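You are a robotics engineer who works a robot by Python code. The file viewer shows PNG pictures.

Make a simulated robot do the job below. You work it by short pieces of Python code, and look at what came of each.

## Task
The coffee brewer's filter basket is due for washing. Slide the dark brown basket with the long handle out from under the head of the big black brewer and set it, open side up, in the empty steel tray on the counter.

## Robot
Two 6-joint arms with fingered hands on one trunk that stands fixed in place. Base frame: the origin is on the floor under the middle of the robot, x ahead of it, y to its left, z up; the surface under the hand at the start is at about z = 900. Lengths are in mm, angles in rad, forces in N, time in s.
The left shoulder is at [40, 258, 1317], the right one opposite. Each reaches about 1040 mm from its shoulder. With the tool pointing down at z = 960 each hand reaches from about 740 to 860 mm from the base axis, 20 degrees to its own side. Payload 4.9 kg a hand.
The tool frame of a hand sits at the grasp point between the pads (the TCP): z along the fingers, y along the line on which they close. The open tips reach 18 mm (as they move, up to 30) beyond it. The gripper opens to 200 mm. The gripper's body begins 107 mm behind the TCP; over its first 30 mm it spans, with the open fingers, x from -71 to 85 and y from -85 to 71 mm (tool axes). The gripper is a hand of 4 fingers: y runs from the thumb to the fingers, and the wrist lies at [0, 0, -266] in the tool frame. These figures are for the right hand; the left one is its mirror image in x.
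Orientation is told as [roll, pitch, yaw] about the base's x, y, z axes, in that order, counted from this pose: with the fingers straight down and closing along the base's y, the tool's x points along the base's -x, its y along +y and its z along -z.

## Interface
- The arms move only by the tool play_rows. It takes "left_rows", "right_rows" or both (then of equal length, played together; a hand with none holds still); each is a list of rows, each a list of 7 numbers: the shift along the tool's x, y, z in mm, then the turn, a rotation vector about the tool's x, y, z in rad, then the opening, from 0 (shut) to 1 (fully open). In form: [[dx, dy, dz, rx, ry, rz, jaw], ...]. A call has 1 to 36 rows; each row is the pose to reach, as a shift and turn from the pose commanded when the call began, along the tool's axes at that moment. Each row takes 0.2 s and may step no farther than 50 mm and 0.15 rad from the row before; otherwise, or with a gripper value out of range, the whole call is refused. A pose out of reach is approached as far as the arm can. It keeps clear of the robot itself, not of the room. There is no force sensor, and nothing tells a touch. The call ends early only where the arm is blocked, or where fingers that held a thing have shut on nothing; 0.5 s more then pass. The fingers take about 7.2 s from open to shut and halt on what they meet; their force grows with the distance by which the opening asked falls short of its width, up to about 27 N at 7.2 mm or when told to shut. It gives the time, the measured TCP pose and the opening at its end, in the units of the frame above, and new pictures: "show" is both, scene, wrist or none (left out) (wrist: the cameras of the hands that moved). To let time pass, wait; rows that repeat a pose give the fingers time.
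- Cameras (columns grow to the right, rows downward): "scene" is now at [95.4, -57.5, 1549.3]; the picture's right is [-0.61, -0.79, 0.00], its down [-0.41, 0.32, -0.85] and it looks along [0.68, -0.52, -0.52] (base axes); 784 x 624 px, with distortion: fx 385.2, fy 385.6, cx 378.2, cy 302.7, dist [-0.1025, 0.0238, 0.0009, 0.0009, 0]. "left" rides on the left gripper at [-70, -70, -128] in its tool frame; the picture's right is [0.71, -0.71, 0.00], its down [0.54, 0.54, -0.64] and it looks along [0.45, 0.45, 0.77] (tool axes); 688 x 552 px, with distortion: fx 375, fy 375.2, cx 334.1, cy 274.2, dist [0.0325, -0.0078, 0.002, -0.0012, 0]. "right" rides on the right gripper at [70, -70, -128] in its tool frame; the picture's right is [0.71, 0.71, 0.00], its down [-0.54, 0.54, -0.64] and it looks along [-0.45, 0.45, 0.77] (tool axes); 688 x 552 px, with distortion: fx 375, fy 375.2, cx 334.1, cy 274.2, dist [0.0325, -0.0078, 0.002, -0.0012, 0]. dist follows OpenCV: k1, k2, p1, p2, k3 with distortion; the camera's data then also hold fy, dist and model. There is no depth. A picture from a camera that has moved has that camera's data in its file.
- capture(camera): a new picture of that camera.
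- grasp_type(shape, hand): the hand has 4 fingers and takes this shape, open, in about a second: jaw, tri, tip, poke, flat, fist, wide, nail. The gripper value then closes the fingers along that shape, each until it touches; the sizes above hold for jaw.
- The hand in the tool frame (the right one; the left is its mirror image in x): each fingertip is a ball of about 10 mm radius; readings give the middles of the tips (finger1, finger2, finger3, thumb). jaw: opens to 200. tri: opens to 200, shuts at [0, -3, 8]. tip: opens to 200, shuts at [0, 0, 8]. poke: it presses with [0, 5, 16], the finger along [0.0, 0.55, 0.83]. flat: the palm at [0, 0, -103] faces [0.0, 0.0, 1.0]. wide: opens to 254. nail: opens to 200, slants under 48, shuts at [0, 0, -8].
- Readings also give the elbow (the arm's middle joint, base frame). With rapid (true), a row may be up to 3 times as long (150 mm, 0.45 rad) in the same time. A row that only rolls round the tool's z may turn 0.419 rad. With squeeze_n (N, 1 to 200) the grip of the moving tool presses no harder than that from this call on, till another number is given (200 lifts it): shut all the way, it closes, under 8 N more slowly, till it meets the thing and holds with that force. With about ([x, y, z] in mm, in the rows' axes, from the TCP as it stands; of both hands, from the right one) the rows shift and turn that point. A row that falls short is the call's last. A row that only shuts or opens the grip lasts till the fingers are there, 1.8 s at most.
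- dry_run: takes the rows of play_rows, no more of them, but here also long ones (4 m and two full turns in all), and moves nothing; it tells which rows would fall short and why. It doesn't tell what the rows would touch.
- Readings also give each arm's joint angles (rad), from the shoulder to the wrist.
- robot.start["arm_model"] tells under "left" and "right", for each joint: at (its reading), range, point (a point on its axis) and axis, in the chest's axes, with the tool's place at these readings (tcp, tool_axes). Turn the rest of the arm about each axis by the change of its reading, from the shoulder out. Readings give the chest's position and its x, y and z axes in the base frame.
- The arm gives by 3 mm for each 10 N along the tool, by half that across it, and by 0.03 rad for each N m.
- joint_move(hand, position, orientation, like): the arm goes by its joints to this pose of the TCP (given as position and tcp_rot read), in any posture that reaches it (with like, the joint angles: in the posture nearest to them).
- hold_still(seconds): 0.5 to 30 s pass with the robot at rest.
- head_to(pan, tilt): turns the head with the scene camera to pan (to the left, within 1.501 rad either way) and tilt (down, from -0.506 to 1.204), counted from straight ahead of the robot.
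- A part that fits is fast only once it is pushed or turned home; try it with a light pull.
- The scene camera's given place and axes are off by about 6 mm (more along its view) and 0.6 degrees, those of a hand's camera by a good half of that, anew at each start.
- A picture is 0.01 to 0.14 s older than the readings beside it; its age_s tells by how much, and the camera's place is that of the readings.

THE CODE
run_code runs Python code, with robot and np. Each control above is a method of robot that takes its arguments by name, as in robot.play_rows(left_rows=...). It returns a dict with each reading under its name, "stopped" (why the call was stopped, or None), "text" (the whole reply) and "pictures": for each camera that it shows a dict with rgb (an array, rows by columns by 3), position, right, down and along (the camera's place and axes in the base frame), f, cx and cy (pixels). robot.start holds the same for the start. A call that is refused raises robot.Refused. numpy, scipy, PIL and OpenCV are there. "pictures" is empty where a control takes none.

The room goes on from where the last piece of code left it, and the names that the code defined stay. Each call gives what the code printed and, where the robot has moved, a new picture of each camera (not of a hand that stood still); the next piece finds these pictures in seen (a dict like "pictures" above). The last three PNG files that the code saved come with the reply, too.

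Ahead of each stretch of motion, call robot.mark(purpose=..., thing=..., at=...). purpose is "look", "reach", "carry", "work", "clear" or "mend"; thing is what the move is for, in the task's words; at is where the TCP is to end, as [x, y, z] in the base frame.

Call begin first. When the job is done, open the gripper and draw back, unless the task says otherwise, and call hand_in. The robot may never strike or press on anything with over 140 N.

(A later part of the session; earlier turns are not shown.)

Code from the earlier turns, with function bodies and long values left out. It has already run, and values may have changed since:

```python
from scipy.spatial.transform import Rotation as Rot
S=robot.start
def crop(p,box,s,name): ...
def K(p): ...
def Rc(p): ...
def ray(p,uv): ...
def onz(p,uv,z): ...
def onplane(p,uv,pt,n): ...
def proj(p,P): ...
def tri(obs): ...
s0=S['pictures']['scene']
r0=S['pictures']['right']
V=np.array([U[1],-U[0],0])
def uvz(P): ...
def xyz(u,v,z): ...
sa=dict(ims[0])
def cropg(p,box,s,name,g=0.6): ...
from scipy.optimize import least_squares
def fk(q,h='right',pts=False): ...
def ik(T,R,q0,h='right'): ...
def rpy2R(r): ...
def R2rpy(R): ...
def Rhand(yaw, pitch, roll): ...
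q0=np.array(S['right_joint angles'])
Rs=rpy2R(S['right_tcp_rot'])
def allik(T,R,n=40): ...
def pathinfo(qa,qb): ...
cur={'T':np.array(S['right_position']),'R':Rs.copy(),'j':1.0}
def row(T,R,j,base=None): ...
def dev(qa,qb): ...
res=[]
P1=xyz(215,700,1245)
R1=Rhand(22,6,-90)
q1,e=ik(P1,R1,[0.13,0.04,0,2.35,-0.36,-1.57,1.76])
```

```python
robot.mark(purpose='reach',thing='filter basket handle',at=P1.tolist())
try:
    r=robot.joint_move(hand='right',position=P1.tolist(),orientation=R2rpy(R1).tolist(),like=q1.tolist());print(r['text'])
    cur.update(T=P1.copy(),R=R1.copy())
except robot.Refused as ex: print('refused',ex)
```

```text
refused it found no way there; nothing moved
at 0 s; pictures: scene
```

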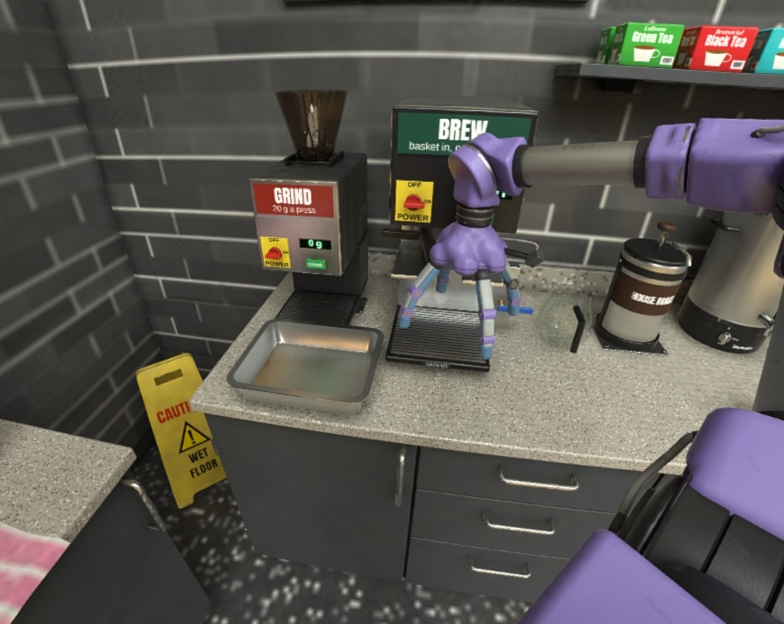

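```python
for n in (36,30):
    rows=[row(*fk(q0+(q1-q0)*s),1) for s in np.linspace(0,1,n+1)[1:]]
    try: print(robot.dry_run(right_rows=rows)['text'])
    except robot.Refused as ex: print('refused',ex)
print(robot.dry_run(right_rows=rows[:3]).keys())
```

```text
right hand would fall short: row 27, 28, 29, 30, 31, 32, 33, 34, 35, 36 (row 27: joint 2 at its end (1 is at the shoulder); short by 7.0 mm and 0.087 rad; another posture of the arm reaches the last pose)
right fingertips at the last pose, as now bent (base frame): [[681.0, -306.0, 1320.0], [615.0, -446.0, 1320.0], [600.0, -439.0, 1166.0], [666.0, -299.0, 1166.0]]
right hand would fall short: row 22, 23, 24, 25, 26, 27, 28, 29, 30 (row 22: joint 2 at its end (1 is at the shoulder); short by 4.0 mm and 0.052 rad; another posture of the arm reaches the last pose)
right fingertips at the last pose, as now bent (base frame): [[681.0, -306.0, 1320.0], [615.0, -446.0, 1320.0], [600.0, -439.0, 1166.0], [666.0, -299.0, 1166.0]]
dict_keys(['stopped', 'text', 'every row is in reach', 'right fingertips at the last pose, as now bent (base frame)', 'pictures'])
at 0 s; pictures: scene
```

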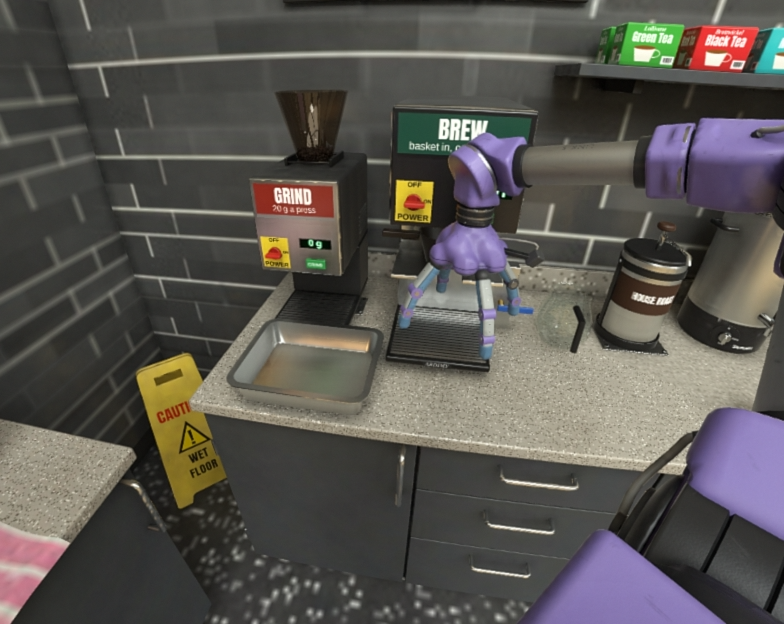

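```python
def lin(Ta,Ra,Tb,Rb,ja,jb,n,ease=True):
    out=[];rv=Rot.from_matrix(Ra.T@Rb).as_rotvec()
    for s in np.linspace(0,1,n+1)[1:]:
        e=(0.5*s+0.5*(3*s*s-2*s**3)) if ease else s
        out.append((Ta+(Tb-Ta)*e,Ra@Rot.from_rotvec(rv*e).as_matrix(),ja+(jb-ja)*s))
    return out
for qm in ([-0.05,1.85,0,2.05,-1.2,0.7,1.6],[-0.1,1.85,0,2.1,-1.2,0.6,1.6],[-0.15,1.85,0,2.15,-1.0,0.6,1.6]):
    qm=np.array(qm);Tm,Rm,Pj=fk(qm,pts=True);print(uvz(Tm),uvz(Rm[:,2]),uvz(Pj[5]),dev(qm,q1),pathinfo(qm,q1),np.linalg.norm(row(Tm,Rm,1)[3:6]))
    pp=lin(cur['T'],cur['R'],Tm,Rm,1,1,12)
    print([round(max((T+R@np.array(t))@V for t in [(110,0,8),(-110,0,8),(0,110,8),(0,-110,8)])) for T,R,j in pp])
    print(robot.dry_run(right_rows=[row(*p) for p in pp])['text'])
```

```text
[ 206.3   651.01 1178.5 ] [ 0.74  0.02 -0.67] [   9.26  644.77 1356.64] (np.float64(129.27906382022704), np.float64(0.0)) (array([ 251.26,  685.71, 1368.27]), array([ 119.18,  548.05, 1095.42]), array([ 336.06,  814.76, 1484.55])) 0.9731534603666396
[833, 826, 817, 806, 795, 782, 770, 757, 747, 744, 740, 737]
every row is in reach
right fingertips at the last pose, as now bent (base frame): [[511.0, -324.0, 1107.0], [575.0, -241.0, 1221.0], [685.0, -347.0, 1236.0], [622.0, -431.0, 1123.0]]
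[ 217.57  628.97 1159.3 ] [ 0.76  0.01 -0.65] [  15.88  627.08 1332.26] (np.float64(123.7141030960665), np.float64(0.0)) (array([ 247.17,  681.71, 1363.05]), array([ 113.73,  527.44, 1073.13]), array([ 335.44,  811.08, 1479.6 ])) 1.022992656025611
[832, 823, 812, 799, 785, 770, 754, 739, 733, 727, 722, 719]
every row is in reach
right fingertips at the last pose, as now bent (base frame): [[506.0, -303.0, 1085.0], [562.0, -218.0, 1201.0], [677.0, -319.0, 1221.0], [621.0, -405.0, 1105.0]]
[ 221.42  569.65 1139.34] [ 0.76 -0.14 -0.64] [  20.55  608.14 1308.94] (np.float64(116.68356240015373), np.float64(0.0)) (array([ 252.42,  670.41, 1348.66]), array([ 120.95,  479.15, 1054.09]), array([ 334.6 ,  806.74, 1468.1 ])) 0.9833220115976796
[829, 816, 801, 783, 764, 744, 724, 705, 687, 670, 657, 647]
right hand would fall short: row 7, 8, 9, 10 (row 7: the arm can't take that pose from this posture; short by 28.0 mm and 0.105 rad; another posture of the arm reaches the last pose)
right fingertips at the last pose, as now bent (base frame): [[458.0, -246.0, 1082.0], [534.0, -180.0, 1200.0], [648.0, -282.0, 1183.0], [573.0, -348.0, 1065.0]]
at 0 s; pictures: scene
```

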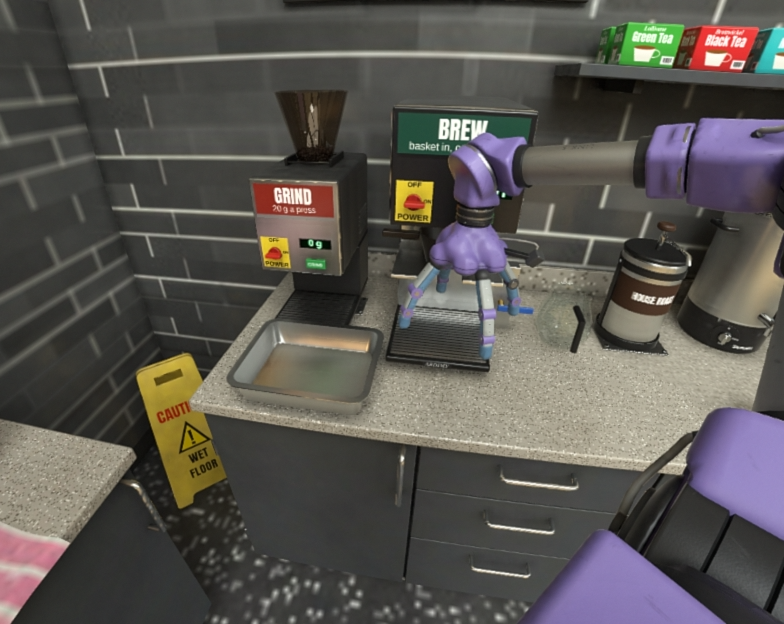

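```python
def play(pp,**kw):
    r=robot.play_rows(right_rows=[row(*p) for p in pp],**kw)
    cur.update(T=pp[-1][0].copy(),R=pp[-1][1].copy(),j=pp[-1][2]);rep(r);return r
def rep(r):
    Rr=rpy2R(r['right_tcp_rot'])
    print('stopped',r['stopped'],'uvz',uvz(r['right_position']),'err',np.array(r['right_position'])-cur['T'],'rot err',np.round(Rot.from_matrix(cur['R'].T@Rr).as_rotvec()*1000),'w',r['right_width'],'\n tips',r['right_fingertips'],'\n q',r['right_joint angles'])
qm=np.array([-0.05,1.85,0,2.05,-1.2,0.7,1.6]);Tm,Rm=fk(qm)
robot.mark(purpose='reach',thing='filter basket handle',at=P1.tolist())
r=play(lin(cur['T'],cur['R'],Tm,Rm,1,0.6,14))
try:
    r=robot.joint_move(hand='right',position=P1.tolist(),orientation=R2rpy(R1).tolist(),like=q1.tolist())
    cur.update(T=P1.copy(),R=R1.copy());rep(r)
except robot.Refused as ex: print('refused',ex)
```

```text
stopped None uvz [ 205.87  652.74 1176.6 ] err [ 0.86 -1.56 -1.9 ] rot err [ 1. -4. -0.] w 118.0 
 tips [[62.8, -0.1, 8.2], [0.1, 62.5, 8.4], [-61.6, -0.5, 7.1], [-0.4, -74.0, 7.9]] 
 q [-0.061, 1.862, 0.0, 2.051, -1.185, 0.679, 1.599]
refused it found no way there; nothing moved
at 3 s; pictures: scene, right
```

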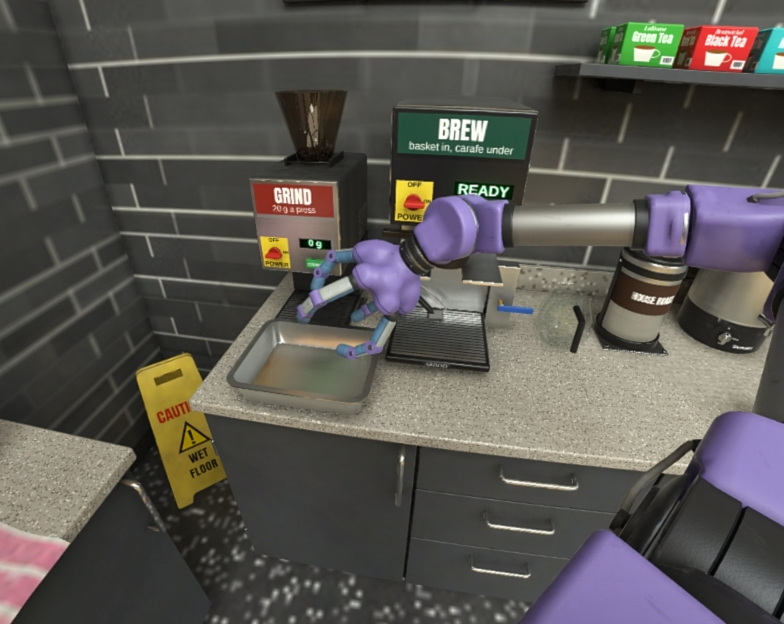

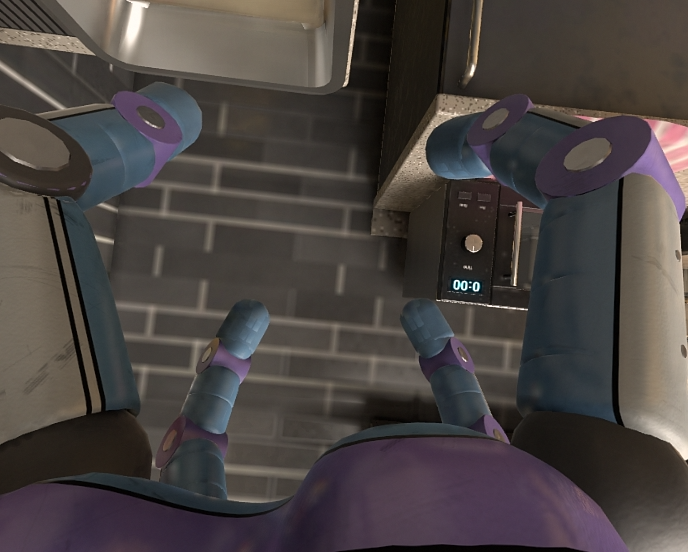

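```python
s1=seen['scene'];r1=seen['right']
qc=np.array(r['right_joint angles'])
for P,yaw,pitch in [((130,760,1220),12,5),((150,750,1220),20,5),((150,740,1200),20,0),((140,740,1200),18,5),((160,740,1210),25,0),((140,750,1190),15,0)]:
    q,e=ik(xyz(*P),Rhand(yaw,pitch,-90),[0.13,0.5,0,2.35,-0.36,-1.57,1.76])
    tp=[]
    for s in np.linspace(0,1,21):
        T,R=fk(qc+(q-qc)*s)
        tp+=[uvz(T+R@np.array(t)) for t in [(63,0,8),(-63,0,8),(0,63,8),(0,-74,8),(100,0,-45),(-100,0,-45),(0,100,-45),(0,-100,-45)]]
    tp=np.array(tp)
    print(P,yaw,pitch,q,round(e),np.round(dev(qc,q)),tp[tp[:,1].argmax()].round())
```

```text
(130, 760, 1220) 12 5 [ 0.1   0.51  0.    2.33 -0.01 -1.52  1.98] 0 [172.   0.] [ 129.  808. 1302.]
(150, 750, 1220) 20 5 [ 0.06  0.65  0.    2.35  0.11 -1.43  2.03] 0 [160.   0.] [ 141.  798. 1272.]
(150, 740, 1200) 20 0 [-0.05  0.56  0.    2.34 -0.15 -1.25  2.01] 0 [140.   0.] [ 153.  783. 1250.]
(140, 740, 1200) 18 5 [-0.    0.6   0.    2.37  0.01 -1.42  2.03] 0 [156.   0.] [ 138.  788. 1254.]
(160, 740, 1210) 25 0 [-0.06  0.73  0.    2.35 -0.04 -1.22  2.1 ] 0 [136.   0.] [ 154.  781. 1233.]
(140, 750, 1190) 15 0 [-0.03  0.45  0.    2.31 -0.25 -1.26  1.98] 0 [143.   0.] [ 141.  793. 1247.]
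at 3 s; pictures: none, as the robot has not moved
```

```python
P1=xyz(150,745,1205);R1=Rhand(20,2,-90)
q1,e=ik(P1,R1,[0.13,0.5,0,2.35,-0.36,-1.57,1.76]);print(q1,e)
robot.mark(purpose='reach',thing='filter basket handle',at=P1.tolist())
try:
    r=robot.joint_move(hand='right',position=P1.tolist(),orientation=R2rpy(R1).tolist(),like=q1.tolist())
    cur.update(T=P1.copy(),R=R1.copy());rep(r)
except robot.Refused as ex: print('refused',ex)
```

```text
[-0.01  0.6   0.    2.34 -0.05 -1.31  2.02] 3.653352377310241e-13
stopped None uvz [ 149.2   746.03 1205.7 ] err [ 0.11 -1.3   0.7 ] rot err [-0.  2.  1.] w 119.6 
 tips [[69.8, 0.1, 8.0], [0.2, 69.9, 7.6], [-69.9, -0.6, 8.0], [0.0, -69.6, 7.4]] 
 q [-0.576, 2.545, 0.0, 2.344, 2.717, 1.765, -0.264]
at 11 s; pictures: scene, right
```

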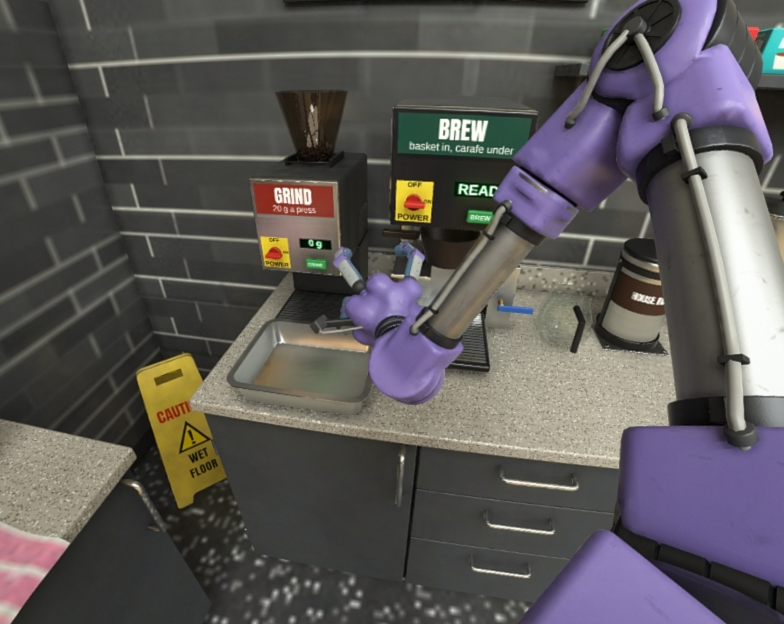

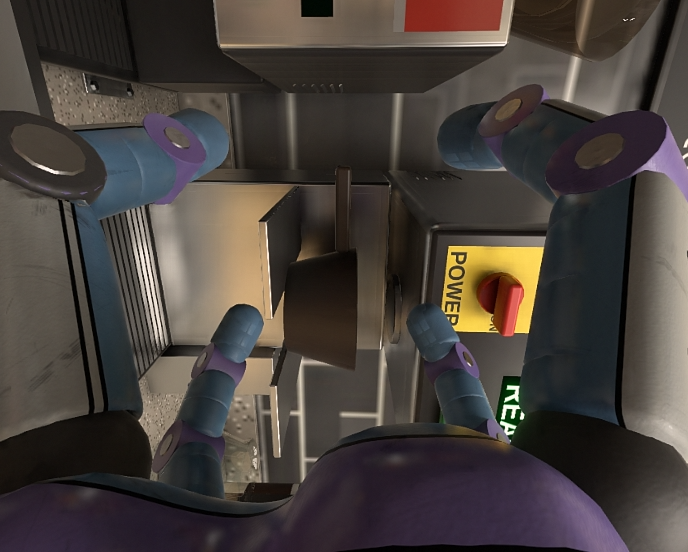

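```python
def avg(cam,n=5):
    ims=[robot.capture(camera=cam)['pictures'][cam] for i in range(n)]
    a=dict(ims[0]);a['rgb']=np.mean([i['rgb'] for i in ims],0).astype(np.uint8);return a
s2=avg('scene');r2=avg('right')
print(uvz(r2['position']))
cropg(s2,(375,200,495,300),9,'a.png')
cropg(r2,(240,150,460,390),5,'b.png')
```

```text
[ 197.57  590.8  1208.8 ]
at 11 s; pictures: a.png, b.png
```

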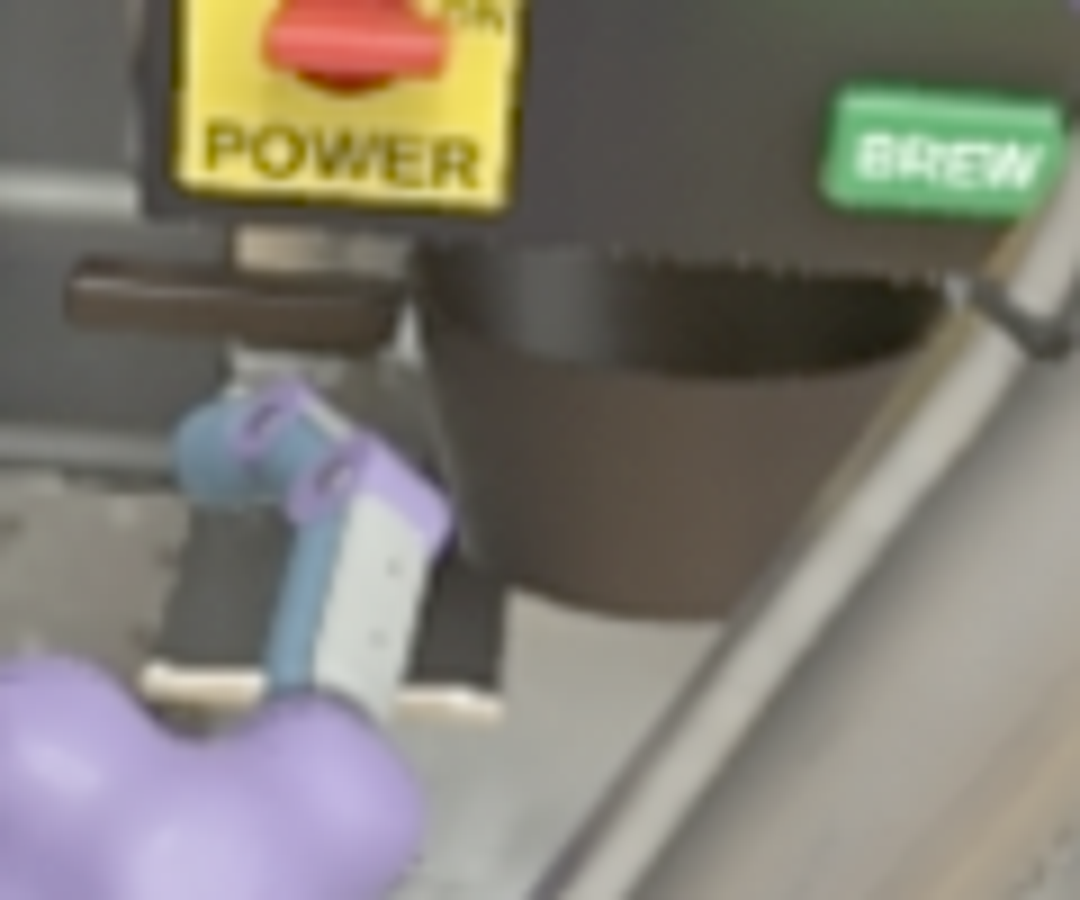

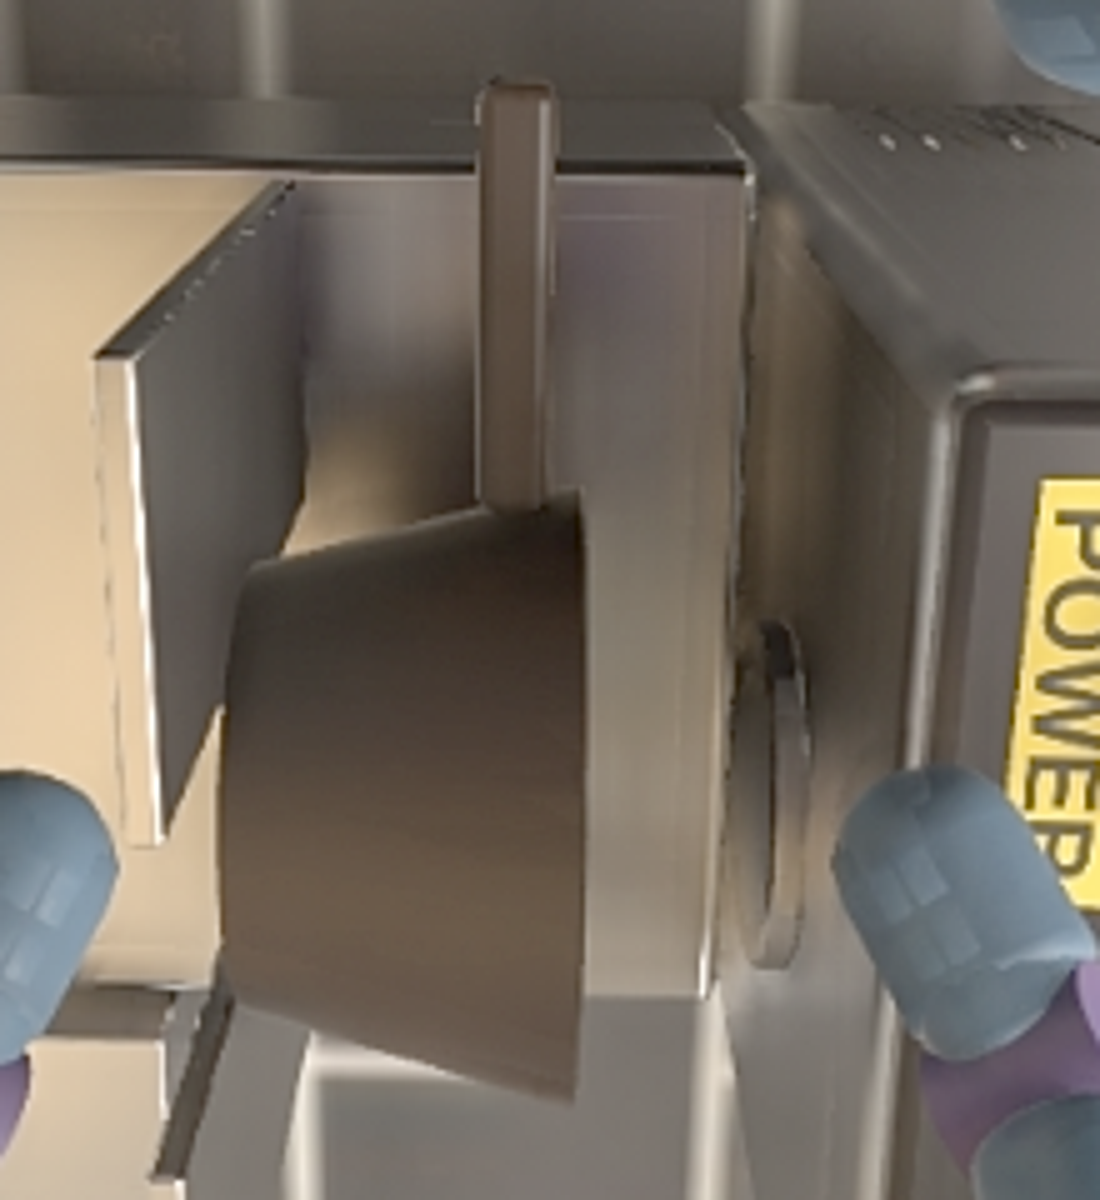

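```python
A=lambda x,y:(375+x/9-.5,200+y/9-.5)
B=lambda x,y:(240+x/5-.5,150+y/5-.5)
for n,a,b in [('handle tip top front',A(72,290),B(545,90)),('handle tip bot front',A(68,330),B(482,90)),('handle root top front',A(400,312),B(545,507)),('handle root bot',A(392,352),B(482,503)),
  ('shelf L front top',A(143,665),B(133,358)),('shelf L inner front top',A(502,692),B(163,842)),('head bottom front left',A(143,215),B(935,390)),
  ('label bl',A(178,193),B(1040,480)),('shelf R outer',(502.5,283),(279,456)),('shelf R inner',(462.5,280),(276,388)),('grinder br',(341,276),(221,52)),('grinder tr',(337,181),(508,48)),('knob',(414,204),(512,305))]:
    X,e=tri([(s2,a),(r2,b)]);print(n,uvz(X).round(1),np.round(e,1))
# fit cone
def circ(c,rad,z): 
    t=np.linspace(0,2*np.pi,720);return np.array([xyz(c[0]+rad*np.cos(a),c[1]+rad*np.sin(a),z) for a in t])
rimS=[A(415,255),A(440,305),A(520,350),A(620,372),A(720,380),A(830,372),A(900,348),A(945,305)]
botS=[A(510,587),A(600,610),A(700,620)]
def f(x):
    cu,cv,rt,zt,rb,zb=x;out=[]
    ct=circ((cu,cv),rt,zt);cb=circ((cu,cv),rb,zb)
    p=proj(s2,ct);out+=[np.linalg.norm(p-np.array(k),axis=1).min() for k in rimS]
    p=proj(s2,cb);out+=[np.linalg.norm(p-np.array(k),axis=1).min() for k in botS]
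    p=proj(r2,ct);out+=list(p[p[:,1].argmin()]-B(580,488))+list(p[p[:,1].argmax()]-B(572,1105))
    p=proj(r2,cb);out+=list(p[p[:,1].argmin()]-B(255,563))+list(p[p[:,1].argmax()]-B(245,1003))+[p[:,0].min()-B(220,800)[0]]
    return out
s=least_squares(f,[10,940,65,1225,48,1155],diff_step=1e-3);print(s.x,np.round(s.fun,1))
```

```text
handle tip top front [ 171.5  974.7 1211.3] [0.8 0.8]
handle tip bot front [ 171.9  974.8 1199.3] [1.6 1.6]
handle root top front [  84.8  974.3 1212.3] [0.9 0.9]
handle root bot [  85.7  975.9 1199.5] [0.1 0.1]
shelf L front top [ 137.1  880.5 1148. ] [1.7 1.7]
shelf L inner front top [  47.9  888.  1146. ] [0.1 0.1]
head bottom front left [ 136.9  870.3 1270.9] [1.9 1.9]
label bl [ 127.2  853.6 1283. ] [1.2 1.2]
shelf R outer [-112.7  892.2 1144.1] [1.5 1.5]
shelf R inner [ -23.8  884.9 1146.3] [0.9 0.9]
grinder br [ 260.   910.6 1114.9] [3.6 3.6]
grinder tr [ 268.5  943.9 1337.2] [2.1 2.1]
knob [  88.5  836.1 1326.7] [0.2 0.2]
[  13.31  987.94   70.06 1221.45   50.75 1146.7 ] [ 0.5  0.7  0.   0.1  0.1  0.2  0.1  0.2  0.7  0.1  0.4  0.3 -0.1 -0.3
 -0.4  0.5  0.4 -0.5  0.6 -0.4]
at 11 s; pictures: none, as the robot has not moved
```

```python
camT=dict(r2);camT.update(position=np.array([70,-70,-128.]),right=np.array([.7071,.7071,0]),down=np.array([-.5417,.5417,-.6428]),along=np.array([-.4545,.4545,.766]))
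def toolcam(p,T,R):
    c=dict(p);c.update(position=R.T@(p['position']-T),right=R.T@p['right'],down=R.T@p['down'],along=R.T@p['along']);return c
camT=toolcam(r0,np.array(S['right_position']),Rs);print(camT['position'])
for off in (-11,-13):
  for n,k,d in [(108.6,(624,143),(591,50)),(69.8,(597,151),(508,110)),(62.8,(588,153),(495,118))]:
    print(off,n,onplane(camT,k,[0,off,0],np.array([0,1,0.])),onplane(camT,d,[0,off,0],np.array([0,1,0.])))
sc=toolcam(s0,np.array(S['right_position']),Rs)
C=lambda x,y:(360+x/5-.5,160+y/5-.5)
print('thumb',tri([(sc,C(768,627)),(camT,(38,148))]),tri([(sc,C(780,708)),(camT,(67,54))]))
for uv in [C(375,535),C(285,668),C(240,767),C(222,820)]: print(onplane(sc,uv,[10,0,0],np.array([1,0,0.])))
cropg(s1,(280,180,520,380),5,'a.png',0.8)
cropg(s2,(300,220,500,410),5,'b.png',0.8)
```

```text
[  68.76  -69.77 -127.9 ]
-11 108.6 [ 88.61 -11.   -55.83] [101.62 -11.   -18.01]
-11 69.8 [ 84.99 -11.   -53.27] [ 80.3  -11.   -15.02]
-11 62.8 [ 83.78 -11.   -52.17] [ 76.68 -11.   -13.79]
-13 108.6 [ 87.94 -13.   -58.29] [100.51 -13.   -21.75]
-13 69.8 [ 84.43 -13.   -55.81] [ 79.91 -13.   -18.86]
-13 62.8 [ 83.27 -13.   -54.75] [ 76.41 -13.   -17.67]
thumb (array([  9.41, -91.45, -54.42]), [2.345231339407414, 2.3452313394074036]) (array([   7.05, -105.92,  -15.14]), [1.8106429066754175, 1.8106429066754168])
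[  10.     64.8  -105.83]
[ 10.    94.09 -57.08]
[ 10.   108.79 -17.8 ]
[ 10.   114.66   4.42]
at 11 s; pictures: a.png, b.png
```

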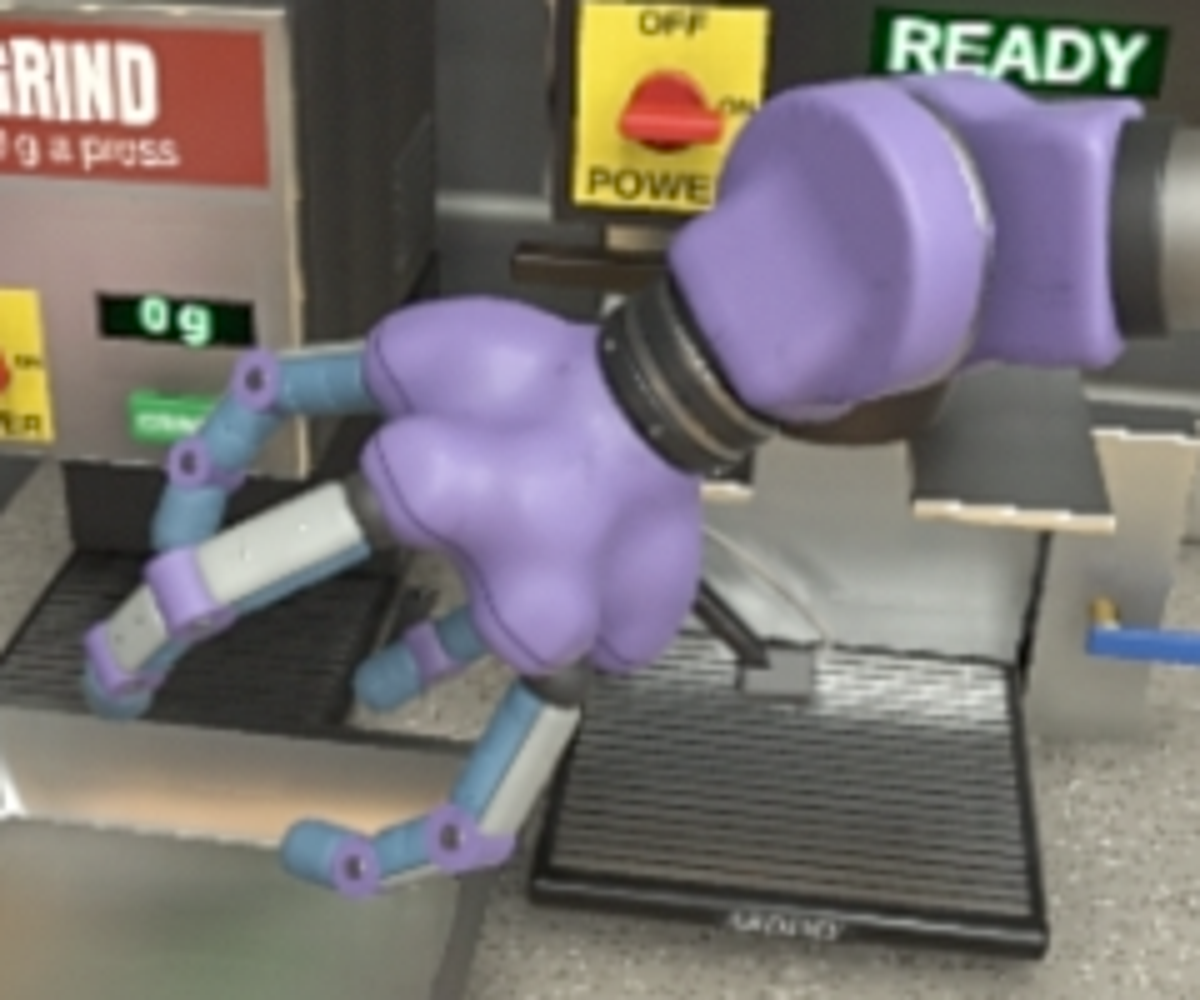

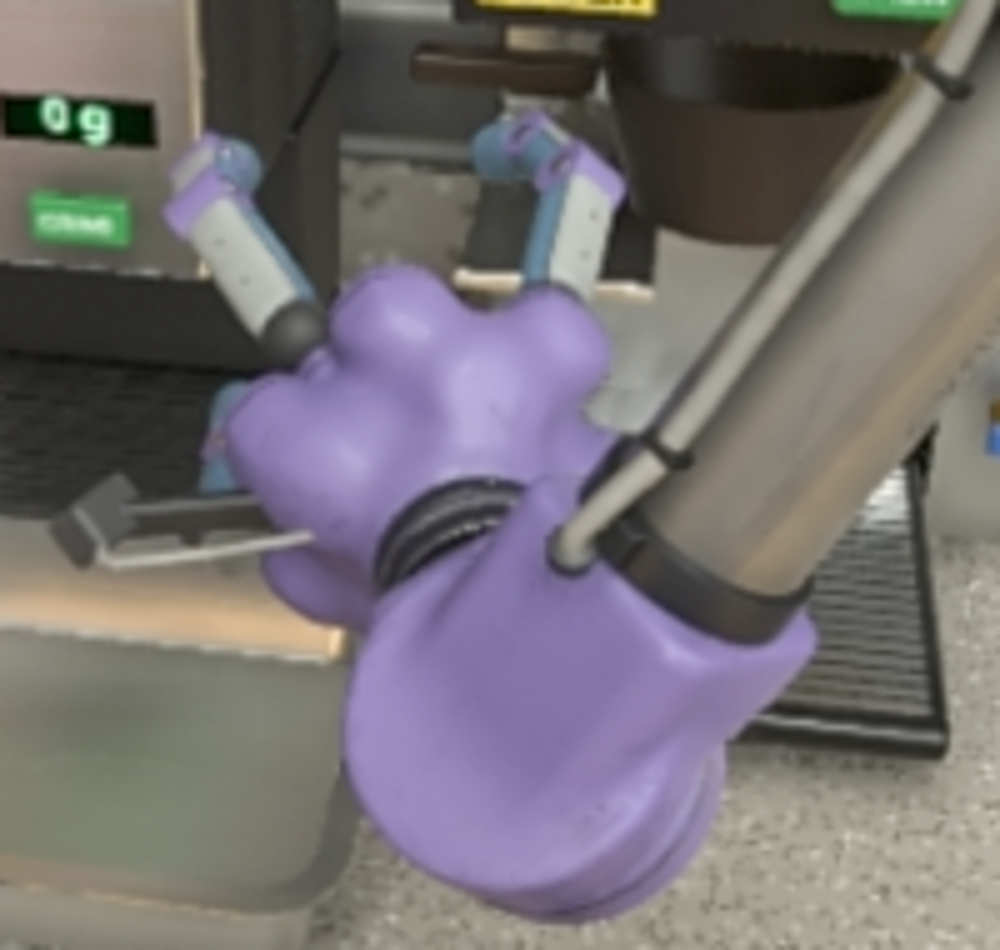

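```python
qc=np.array(r['right_joint angles'])
for P in [(150,975,1205),(178,975,1203),(150,880,1205)]:
  for yaw in (10,14,18,22,26):
    for pitch in (-3,):
        q,e=ik(xyz(*P),Rhand(yaw,pitch,-90),qc);print(P,yaw,pitch,q,round(e,1))
print()
for P,yaw,pitch in [((100,860,1205),45,25),((100,860,1205),45,40),((330,690,970),90,25),((330,690,970),90,40),((350,720,970),60,25),((350,720,970),60,40),((260,700,970),90,40),((240,720,970),130,40),((230,730,970),140,60)]:
    q,e=ik(xyz(*P),Rhand(yaw,pitch,-90),qc);print(P,yaw,pitch,q,round(e,1))
```

```text
(150, 975, 1205) 10 -3 [-0.86  2.54  0.    1.67  2.86  1.39 -0.04] 11.8
(150, 975, 1205) 14 -3 [-0.84  2.52  0.    1.67  2.84  1.34 -0.02] 0.0
(150, 975, 1205) 18 -3 [-0.82  2.46  0.    1.68  2.73  1.29  0.01] 0.0
(150, 975, 1205) 22 -3 [-0.8   2.4   0.    1.68  2.63  1.24  0.04] 0.0
(150, 975, 1205) 26 -3 [-0.78  2.34  0.    1.68  2.52  1.17  0.09] 0.0
(178, 975, 1203) 10 -3 [-0.87  2.57  0.    1.65  2.86  1.35 -0.01] 26.3
(178, 975, 1203) 14 -3 [-0.87  2.57  0.    1.65  2.86  1.31  0.02] 11.6
(178, 975, 1203) 18 -3 [-0.87  2.56  0.    1.64  2.81  1.29  0.05] 0.0
(178, 975, 1203) 22 -3 [-0.85  2.5   0.    1.64  2.7   1.24  0.09] 0.0
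(178, 975, 1203) 26 -3 [-0.84  2.45  0.    1.64  2.59  1.19  0.13] 0.0
(150, 880, 1205) 10 -3 [-0.74  2.57  0.    1.96  2.84  1.62 -0.17] 9.9
(150, 880, 1205) 14 -3 [-0.74  2.54  0.    1.96  2.78  1.6  -0.16] 0.0
(150, 880, 1205) 18 -3 [-0.71  2.45  0.    1.98  2.67  1.55 -0.17] 0.0
(150, 880, 1205) 22 -3 [-0.68  2.35  0.    1.98  2.57  1.48 -0.18] 0.0
(150, 880, 1205) 26 -3 [-0.64  2.24  0.    1.98  2.48  1.38 -0.19] 0.0

(100, 860, 1205) 45 25 [-0.37  1.89  0.    1.82  2.86  0.34 -0.35] 87.3
(100, 860, 1205) 45 40 [ 0.15  1.57  0.    1.85  1.58 -1.06  1.48] 6.6
(330, 690, 970) 90 25 [-1.07  2.57  0.    1.66  1.38  0.95  0.88] 18.3
(330, 690, 970) 90 40 [-0.94  2.57  0.    1.7   1.23  0.63  1.2 ] 35.7
(350, 720, 970) 60 25 [-0.98  2.57  0.    1.86  2.08  0.9   0.53] 69.2
(350, 720, 970) 60 40 [-0.89  2.57  0.    1.85  2.12  0.54  0.74] 79.2
(260, 700, 970) 90 40 [-0.91  2.45  0.    1.72  1.08  0.56  1.29] 0.0
(240, 720, 970) 130 40 [-1.15  2.56  0.    1.18  0.23  1.38  1.23] 15.2
(230, 730, 970) 140 60 [-0.64  2.33  0.    1.8   2.86 -0.62 -0.8 ] 134.1
at 11 s; pictures: none, as the robot has not moved
```

```python
qprev=np.array([-0.061, 1.862, 0.0, 2.051, -1.185, 0.679, 1.599])
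HP=[(70,0,8),(-70,0,8),(0,70,8),(0,-70,8),(98,0,-53),(-98,0,-53),(0,98,-53),(0,-98,-53),(85,-85,-120)]
def trace(qa,qb,n=11):
    for s in np.linspace(0,1,n):
        T,R,Pj=fk(qa+(qb-qa)*s,pts=True)
        tp=np.array([uvz(T+R@np.array(t)) for t in HP])
        print('  ',round(s,2),uvz(T).round(),tp[tp[:,1].argmax()].round(),'wrist',uvz(Pj[5]).round(),'elbow',Pj[3].round())
print(dev(qprev,qc));trace(qprev,qc)
for P,yaw,pitch in [((195,790,1206),-15,0),((160,770,1206),0,0),((130,760,1206),15,0)]:
    q,e=ik(xyz(*P),Rhand(yaw,pitch,-90),[0.2,0.3,0,2.2,1.9,1.3,-2.]);print(P,yaw,q,round(e,1),dev(qc,q));trace(qc,q)
for P,yaw,pitch in [((145,979,1206),-15,0),((145,790,1210),-15,0),((400,820,985),-15,20),((400,800,985),0,20),((400,780,985),15,20)]:
    q,e=ik(xyz(*P),Rhand(yaw,pitch,-90),[0.2,0.3,0,2.2,1.9,1.3,-2.]);print(P,yaw,q,round(e,1),fk(q,pts=True)[2][3])
```

```text
(np.float64(277.35779627298825), np.float64(-8.66366420088525))
   0.0 [ 208.  651. 1177.] [ 126.  727. 1169.] wrist [  10.  644. 1355.] elbow [  80. -615. 1421.]
   0.1 [ 207.  567. 1168.] [ 227.  650. 1239.] wrist [  19.  632. 1345.] elbow [  88. -607. 1443.]
   0.2 [ 210.  491. 1190.] [ 237.  590. 1233.] wrist [  27.  619. 1333.] elbow [  98. -597. 1464.]
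   0.3 [ 222.  437. 1236.] [ 249.  545. 1248.] wrist [  35.  606. 1321.] elbow [ 111. -585. 1483.]
   0.4 [ 243.  418. 1292.] [ 265.  526. 1275.] wrist [  42.  592. 1307.] elbow [ 125. -573. 1500.]
   0.5 [ 269.  438. 1343.] [ 279.  539. 1299.] wrist [  48.  577. 1293.] elbow [ 141. -558. 1516.]
   0.6 [ 291.  491. 1372.] [ 285.  580. 1305.] wrist [  53.  562. 1278.] elbow [ 158. -542. 1529.]
   0.7 [ 300.  566. 1368.] [ 272.  636. 1286.] wrist [  57.  546. 1262.] elbow [ 177. -525. 1540.]
   0.8 [ 282.  645. 1332.] [ 284.  696. 1284.] wrist [  59.  530. 1246.] elbow [ 196. -507. 1548.]
   0.9 [ 233.  710. 1272.] [ 211.  752. 1219.] wrist [  60.  513. 1229.] elbow [ 216. -488. 1554.]
   1.0 [ 151.  745. 1204.] [ 108.  771. 1254.] wrist [  59.  496. 1214.] elbow [ 236. -467. 1558.]
(195, 790, 1206) -15 [ 0.41 -0.14  0.    1.81  1.36  1.37 -1.89] 0.0 (np.float64(219.2408917154123), np.float64(-10.731925193155348))
   0.0 [ 151.  745. 1204.] [ 108.  771. 1254.] wrist [  59.  496. 1214.] elbow [ 236. -467. 1558.]
   0.1 [ 131.  784. 1246.] [  90.  809. 1195.] wrist [  46.  533. 1232.] elbow [ 181. -541. 1516.]
   0.2 [  99.  819. 1280.] [  60.  846. 1228.] wrist [  29.  565. 1242.] elbow [ 129. -595. 1451.]
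   0.3 [  61.  846. 1299.] [  23.  874. 1246.] wrist [  13.  592. 1240.] elbow [  89. -625. 1367.]
   0.4 [  25.  866. 1301.] [ -13.  893. 1248.] wrist [   5.  612. 1228.] elbow [  66. -629. 1274.]
   0.5 [  -0.  878. 1286.] [ -40.  901. 1233.] wrist [   9.  624. 1209.] elbow [  62. -605. 1180.]
   0.6 [  -7.  881. 1260.] [  48.  907. 1225.] wrist [  30.  628. 1187.] elbow [  77. -557. 1095.]
   0.7 [  10.  875. 1229.] [  63.  904. 1193.] wrist [  69.  622. 1170.] elbow [ 107. -487. 1028.]
   0.8 [  52.  858. 1204.] [ 102.  888. 1164.] wrist [ 124.  606. 1163.] elbow [ 146. -401.  987.]
   0.9 [ 116.  831. 1194.] [ 164.  857. 1149.] wrist [ 192.  577. 1174.] elbow [ 186. -304.  975.]
   1.0 [ 195.  790. 1206.] [ 241.  811. 1255.] wrist [ 264.  533. 1206.] elbow [ 219. -204.  991.]
(160, 770, 1206) 0 [ 0.2   0.03  0.    2.12  1.8   1.25 -2.03] 0.0 (np.float64(115.43410063698924), np.float64(-3.5625301699785723))
   0.0 [ 151.  745. 1204.] [ 108.  771. 1254.] wrist [  59.  496. 1214.] elbow [ 236. -467. 1558.]
   0.1 [ 130.  770. 1220.] [  86.  795. 1269.] wrist [  44.  519. 1224.] elbow [ 187. -537. 1518.]
   0.2 [ 109.  791. 1232.] [  66.  814. 1181.] wrist [  29.  538. 1228.] elbow [ 140. -590. 1457.]
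   0.3 [  90.  807. 1238.] [  47.  830. 1187.] wrist [  17.  551. 1225.] elbow [  99. -622. 1382.]
   0.4 [  73.  818. 1238.] [  31.  840. 1187.] wrist [  11.  560. 1217.] elbow [  69. -630. 1296.]
   0.5 [  63.  824. 1233.] [  20.  845. 1182.] wrist [  14.  564. 1206.] elbow [  53. -615. 1207.]
   0.6 [  61.  824. 1224.] [  18.  844. 1172.] wrist [  26.  563. 1194.] elbow [  52. -578. 1123.]
   0.7 [  70.  819. 1214.] [  25.  837. 1162.] wrist [  48.  556. 1185.] elbow [  65. -520. 1051.]
   0.8 [  89.  809. 1205.] [  43.  823. 1153.] wrist [  79.  544. 1182.] elbow [  88. -446.  996.]
   0.9 [ 120.  793. 1201.] [  72.  803. 1150.] wrist [ 118.  527. 1188.] elbow [ 117. -360.  964.]
   1.0 [ 160.  770. 1206.] [ 209.  778. 1255.] wrist [ 160.  504. 1206.] elbow [ 147. -267.  958.]
(130, 760, 1206) 15 [-0.01  0.59  0.    2.32  2.25  1.34 -1.82] 0.0 (np.float64(45.67445442234773), np.float64(-6.746400687424284))
   0.0 [ 151.  745. 1204.] [ 108.  771. 1254.] wrist [  59.  496. 1214.] elbow [ 236. -467. 1558.]
   0.1 [ 132.  759. 1207.] [  89.  785. 1256.] wrist [  46.  508. 1220.] elbow [ 199. -523. 1528.]
   0.2 [ 116.  770. 1207.] [  73.  796. 1256.] wrist [  34.  518. 1223.] elbow [ 162. -569. 1486.]
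   0.3 [ 104.  777. 1205.] [  60.  803. 1255.] wrist [  24.  525. 1223.] elbow [ 127. -603. 1433.]
   0.4 [  96.  782. 1203.] [  52.  807. 1252.] wrist [  17.  529. 1220.] elbow [  96. -623. 1373.]
   0.5 [  92.  784. 1201.] [  48.  809. 1250.] wrist [  14.  530. 1216.] elbow [  72. -630. 1306.]
   0.6 [  92.  783. 1199.] [  48.  807. 1248.] wrist [  15.  529. 1211.] elbow [  55. -623. 1238.]
   0.7 [  96.  780. 1198.] [  52.  804. 1247.] wrist [  20.  526. 1207.] elbow [  47. -602. 1170.]
   0.8 [ 104.  775. 1198.] [  59.  798. 1247.] wrist [  30.  520. 1204.] elbow [  47. -568. 1107.]
   0.9 [ 116.  769. 1201.] [  70.  790. 1250.] wrist [  44.  513. 1203.] elbow [  55. -522. 1052.]
   1.0 [ 130.  760. 1206.] [  84.  781. 1255.] wrist [  61.  503. 1206.] elbow [  69. -466. 1007.]
(145, 979, 1206) -15 [ 0.64  0.28  0.    1.41  1.73  1.3  -1.7 ] 0.0 [ 281.17 -359.75 1048.28]
(145, 790, 1210) -15 [ 0.34 -0.04  0.    1.94  1.46  1.42 -1.96] 0.0 [ 195.55 -242.66  975.78]
(400, 820, 985) -15 [ 0.88 -0.21  0.    0.68  1.36  1.51 -1.34] 0.0 [ 342.19 -179.28 1108.49]
(400, 800, 985) 0 [ 0.6  -0.22  0.    1.15  1.58  1.23 -1.58] 0.0 [ 272.45 -175.41 1033.92]
(400, 780, 985) 15 [ 0.42 -0.19  0.    1.43  1.92  1.   -1.84] 0.0 [ 221.11 -185.83  996.16]
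at 11 s; pictures: none, as the robot has not moved
```

```python
for P,yaw,pitch in [((145,979,1206),-15,0),((400,820,985),-15,20),((400,780,985),15,20),((380,750,985),35,20)]:
    print(P,yaw,robot.dry_run(right_rows=[row(xyz(*P),Rhand(yaw,pitch,-90),.6)])['text'].split('\n')[0])
P2=xyz(142,760,1206);R2=Rhand(10,0,-90)
q2,e=ik(P2,R2,[0.2,0.3,0,2.2,1.9,1.3,-2.]);print(q2,e,dev(qc,q2));trace(qc,q2,7)
robot.mark(purpose='reach',thing='filter basket handle',at=P2.tolist())
try:
    r=robot.joint_move(hand='right',position=P2.tolist(),orientation=R2rpy(R2).tolist(),like=q2.tolist())
    cur.update(T=P2.copy(),R=R2.copy());rep(r)
except robot.Refused as ex: print('refused',ex)
```

```text
(145, 979, 1206) -15 right hand would fall short: row 1 (row 1: joint 2 at its end (1 is at the shoulder); short by 222.0 mm and 0.593 rad; another posture of the arm reaches the last pose)
(400, 820, 985) -15 right hand would fall short: row 1 (row 1: joint 2 at its end (1 is at the shoulder); short by 340.0 mm and 0.698 rad; another posture of the arm reaches the last pose)
(400, 780, 985) 15 right hand would fall short: row 1 (row 1: joint 2 at its end (1 is at the shoulder); short by 332.0 mm and 0.332 rad; another posture of the arm reaches the last pose)
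(380, 750, 985) 35 right hand would fall short: row 1 (row 1: joint 2 at its end (1 is at the shoulder); short by 313.0 mm and 0.401 rad; another posture of the arm reaches the last pose)
[ 0.07  0.31  0.    2.27  2.1   1.29 -1.99] 5.048555237990971e-13 (np.float64(67.877942263781), np.float64(-5.292378663423733))
   0.0 [ 151.  745. 1204.] [ 108.  771. 1254.] wrist [  59.  496. 1214.] elbow [ 236. -467. 1558.]
   0.17 [ 118.  772. 1212.] [  74.  798. 1261.] wrist [  35.  520. 1223.] elbow [ 165. -565. 1490.]
   0.33 [  94.  789. 1212.] [  49.  812. 1260.] wrist [  18.  534. 1221.] elbow [ 101. -621. 1385.]
   0.5 [  84.  795. 1207.] [  38.  816. 1256.] wrist [  13.  538. 1211.] elbow [  59. -627. 1257.]
   0.67 [  88.  792. 1201.] [  43.  811. 1151.] wrist [  25.  533. 1200.] elbow [  47. -582. 1130.]
   0.83 [ 108.  780. 1199.] [  62.  798. 1149.] wrist [  54.  520. 1196.] elbow [  63. -493. 1026.]
   1.0 [ 142.  760. 1206.] [  95.  776. 1255.] wrist [  96.  498. 1206.] elbow [  98. -372.  965.]
refused it found no way there; nothing moved
at 11 s; pictures: scene
```

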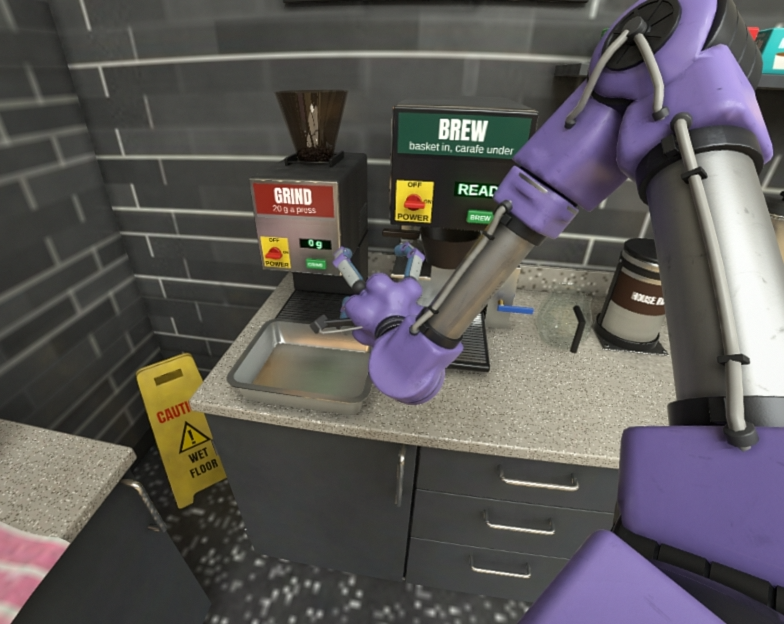

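```python
print(fk(qc)[0]-np.array(r['right_position']))
for P,yaw,pitch in [((120,770,1185),22,0),((120,770,1185),23,0),((120,770,1185),24,0),((115,775,1185),22,-2),((130,770,1185),26,-2)]:
    q,e=ik(xyz(*P),Rhand(yaw,pitch,-90),[-0.2,1.0,0,2.3,2.4,1.3,-1.3]);print(P,yaw,q,round(e,1),fk(q,pts=True)[2][3],dev(qc,q))
trace(qc,q,6)
```

```text
[ 0.42  2.13 -1.29]
(120, 770, 1185) 22 [-0.2   1.07  0.    2.31  2.36  1.28 -1.34] 0.0 [  36.53 -584.06 1133.4 ] (np.float64(14.623651846175413), np.float64(-0.7823282919675876))
(120, 770, 1185) 23 [-0.23  1.15  0.    2.31  2.37  1.29 -1.26] 0.0 [  37.41 -597.14 1158.99] (np.float64(11.090828171502425), np.float64(-0.5673803190909439))
(120, 770, 1185) 24 [-0.26  1.24  0.    2.31  2.37  1.29 -1.17] 0.0 [  40.55 -610.06 1190.52] (np.float64(7.173549687490227), np.float64(-0.2592308798932663))
(115, 775, 1185) 22 [-0.24  1.11  0.    2.29  2.31  1.27 -1.25] 0.0 [  33.71 -591.27 1147.02] (np.float64(8.29949756510506), np.float64(0.0))
(130, 770, 1185) 26 [-0.25  1.14  0.    2.29  2.34  1.19 -1.19] 0.0 [  34.82 -596.96 1158.68] (np.float64(11.761256801253134), np.float64(-0.7490227648072505))
   0.0 [ 151.  745. 1204.] [ 108.  771. 1254.] wrist [  59.  496. 1214.] elbow [ 236. -467. 1558.]
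   0.2 [ 135.  762. 1198.] [  93.  791. 1247.] wrist [  40.  515. 1217.] elbow [ 186. -544. 1509.]
   0.4 [ 124.  772. 1192.] [  83.  803. 1240.] wrist [  23.  528. 1214.] elbow [ 135. -599. 1438.]
   0.6 [ 120.  777. 1187.] [  80.  807. 1235.] wrist [  11.  535. 1204.] elbow [  89. -627. 1351.]
   0.8 [ 122.  776. 1184.] [  81.  805. 1233.] wrist [   8.  536. 1190.] elbow [  55. -626. 1255.]
   1.0 [ 130.  770. 1185.] [  90.  800. 1136.] wrist [  14.  531. 1176.] elbow [  35. -597. 1159.]
at 11 s; pictures: none, as the robot has not moved
```

```python
P2=xyz(120,770,1185);R2=Rhand(24,0,-90)
q2,e=ik(P2,R2,[-0.2,1.0,0,2.3,2.4,1.3,-1.3]);print(q2,e)
robot.mark(purpose='reach',thing='filter basket handle',at=P2.tolist())
try:
    r=robot.joint_move(hand='right',position=P2.tolist(),orientation=R2rpy(R2).tolist(),like=q2.tolist())
    cur.update(T=P2.copy(),R=R2.copy());rep(r)
except robot.Refused as ex: print('refused',ex)
```

```text
[-0.26  1.24  0.    2.31  2.37  1.29 -1.17] 5.585387737935058e-13
stopped None uvz [ 120.64  769.62 1184.7 ] err [ 0.21  0.71 -0.3 ] rot err [ 2.  5. -2.] w 119.6 
 tips [[69.8, 0.1, 8.0], [0.2, 69.9, 7.6], [-69.9, -0.6, 8.0], [0.0, -69.6, 7.4]] 
 q [-0.515, 1.92, 0.0, 2.307, 2.365, 1.585, -0.637]
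at 16 s; pictures: scene, right
```

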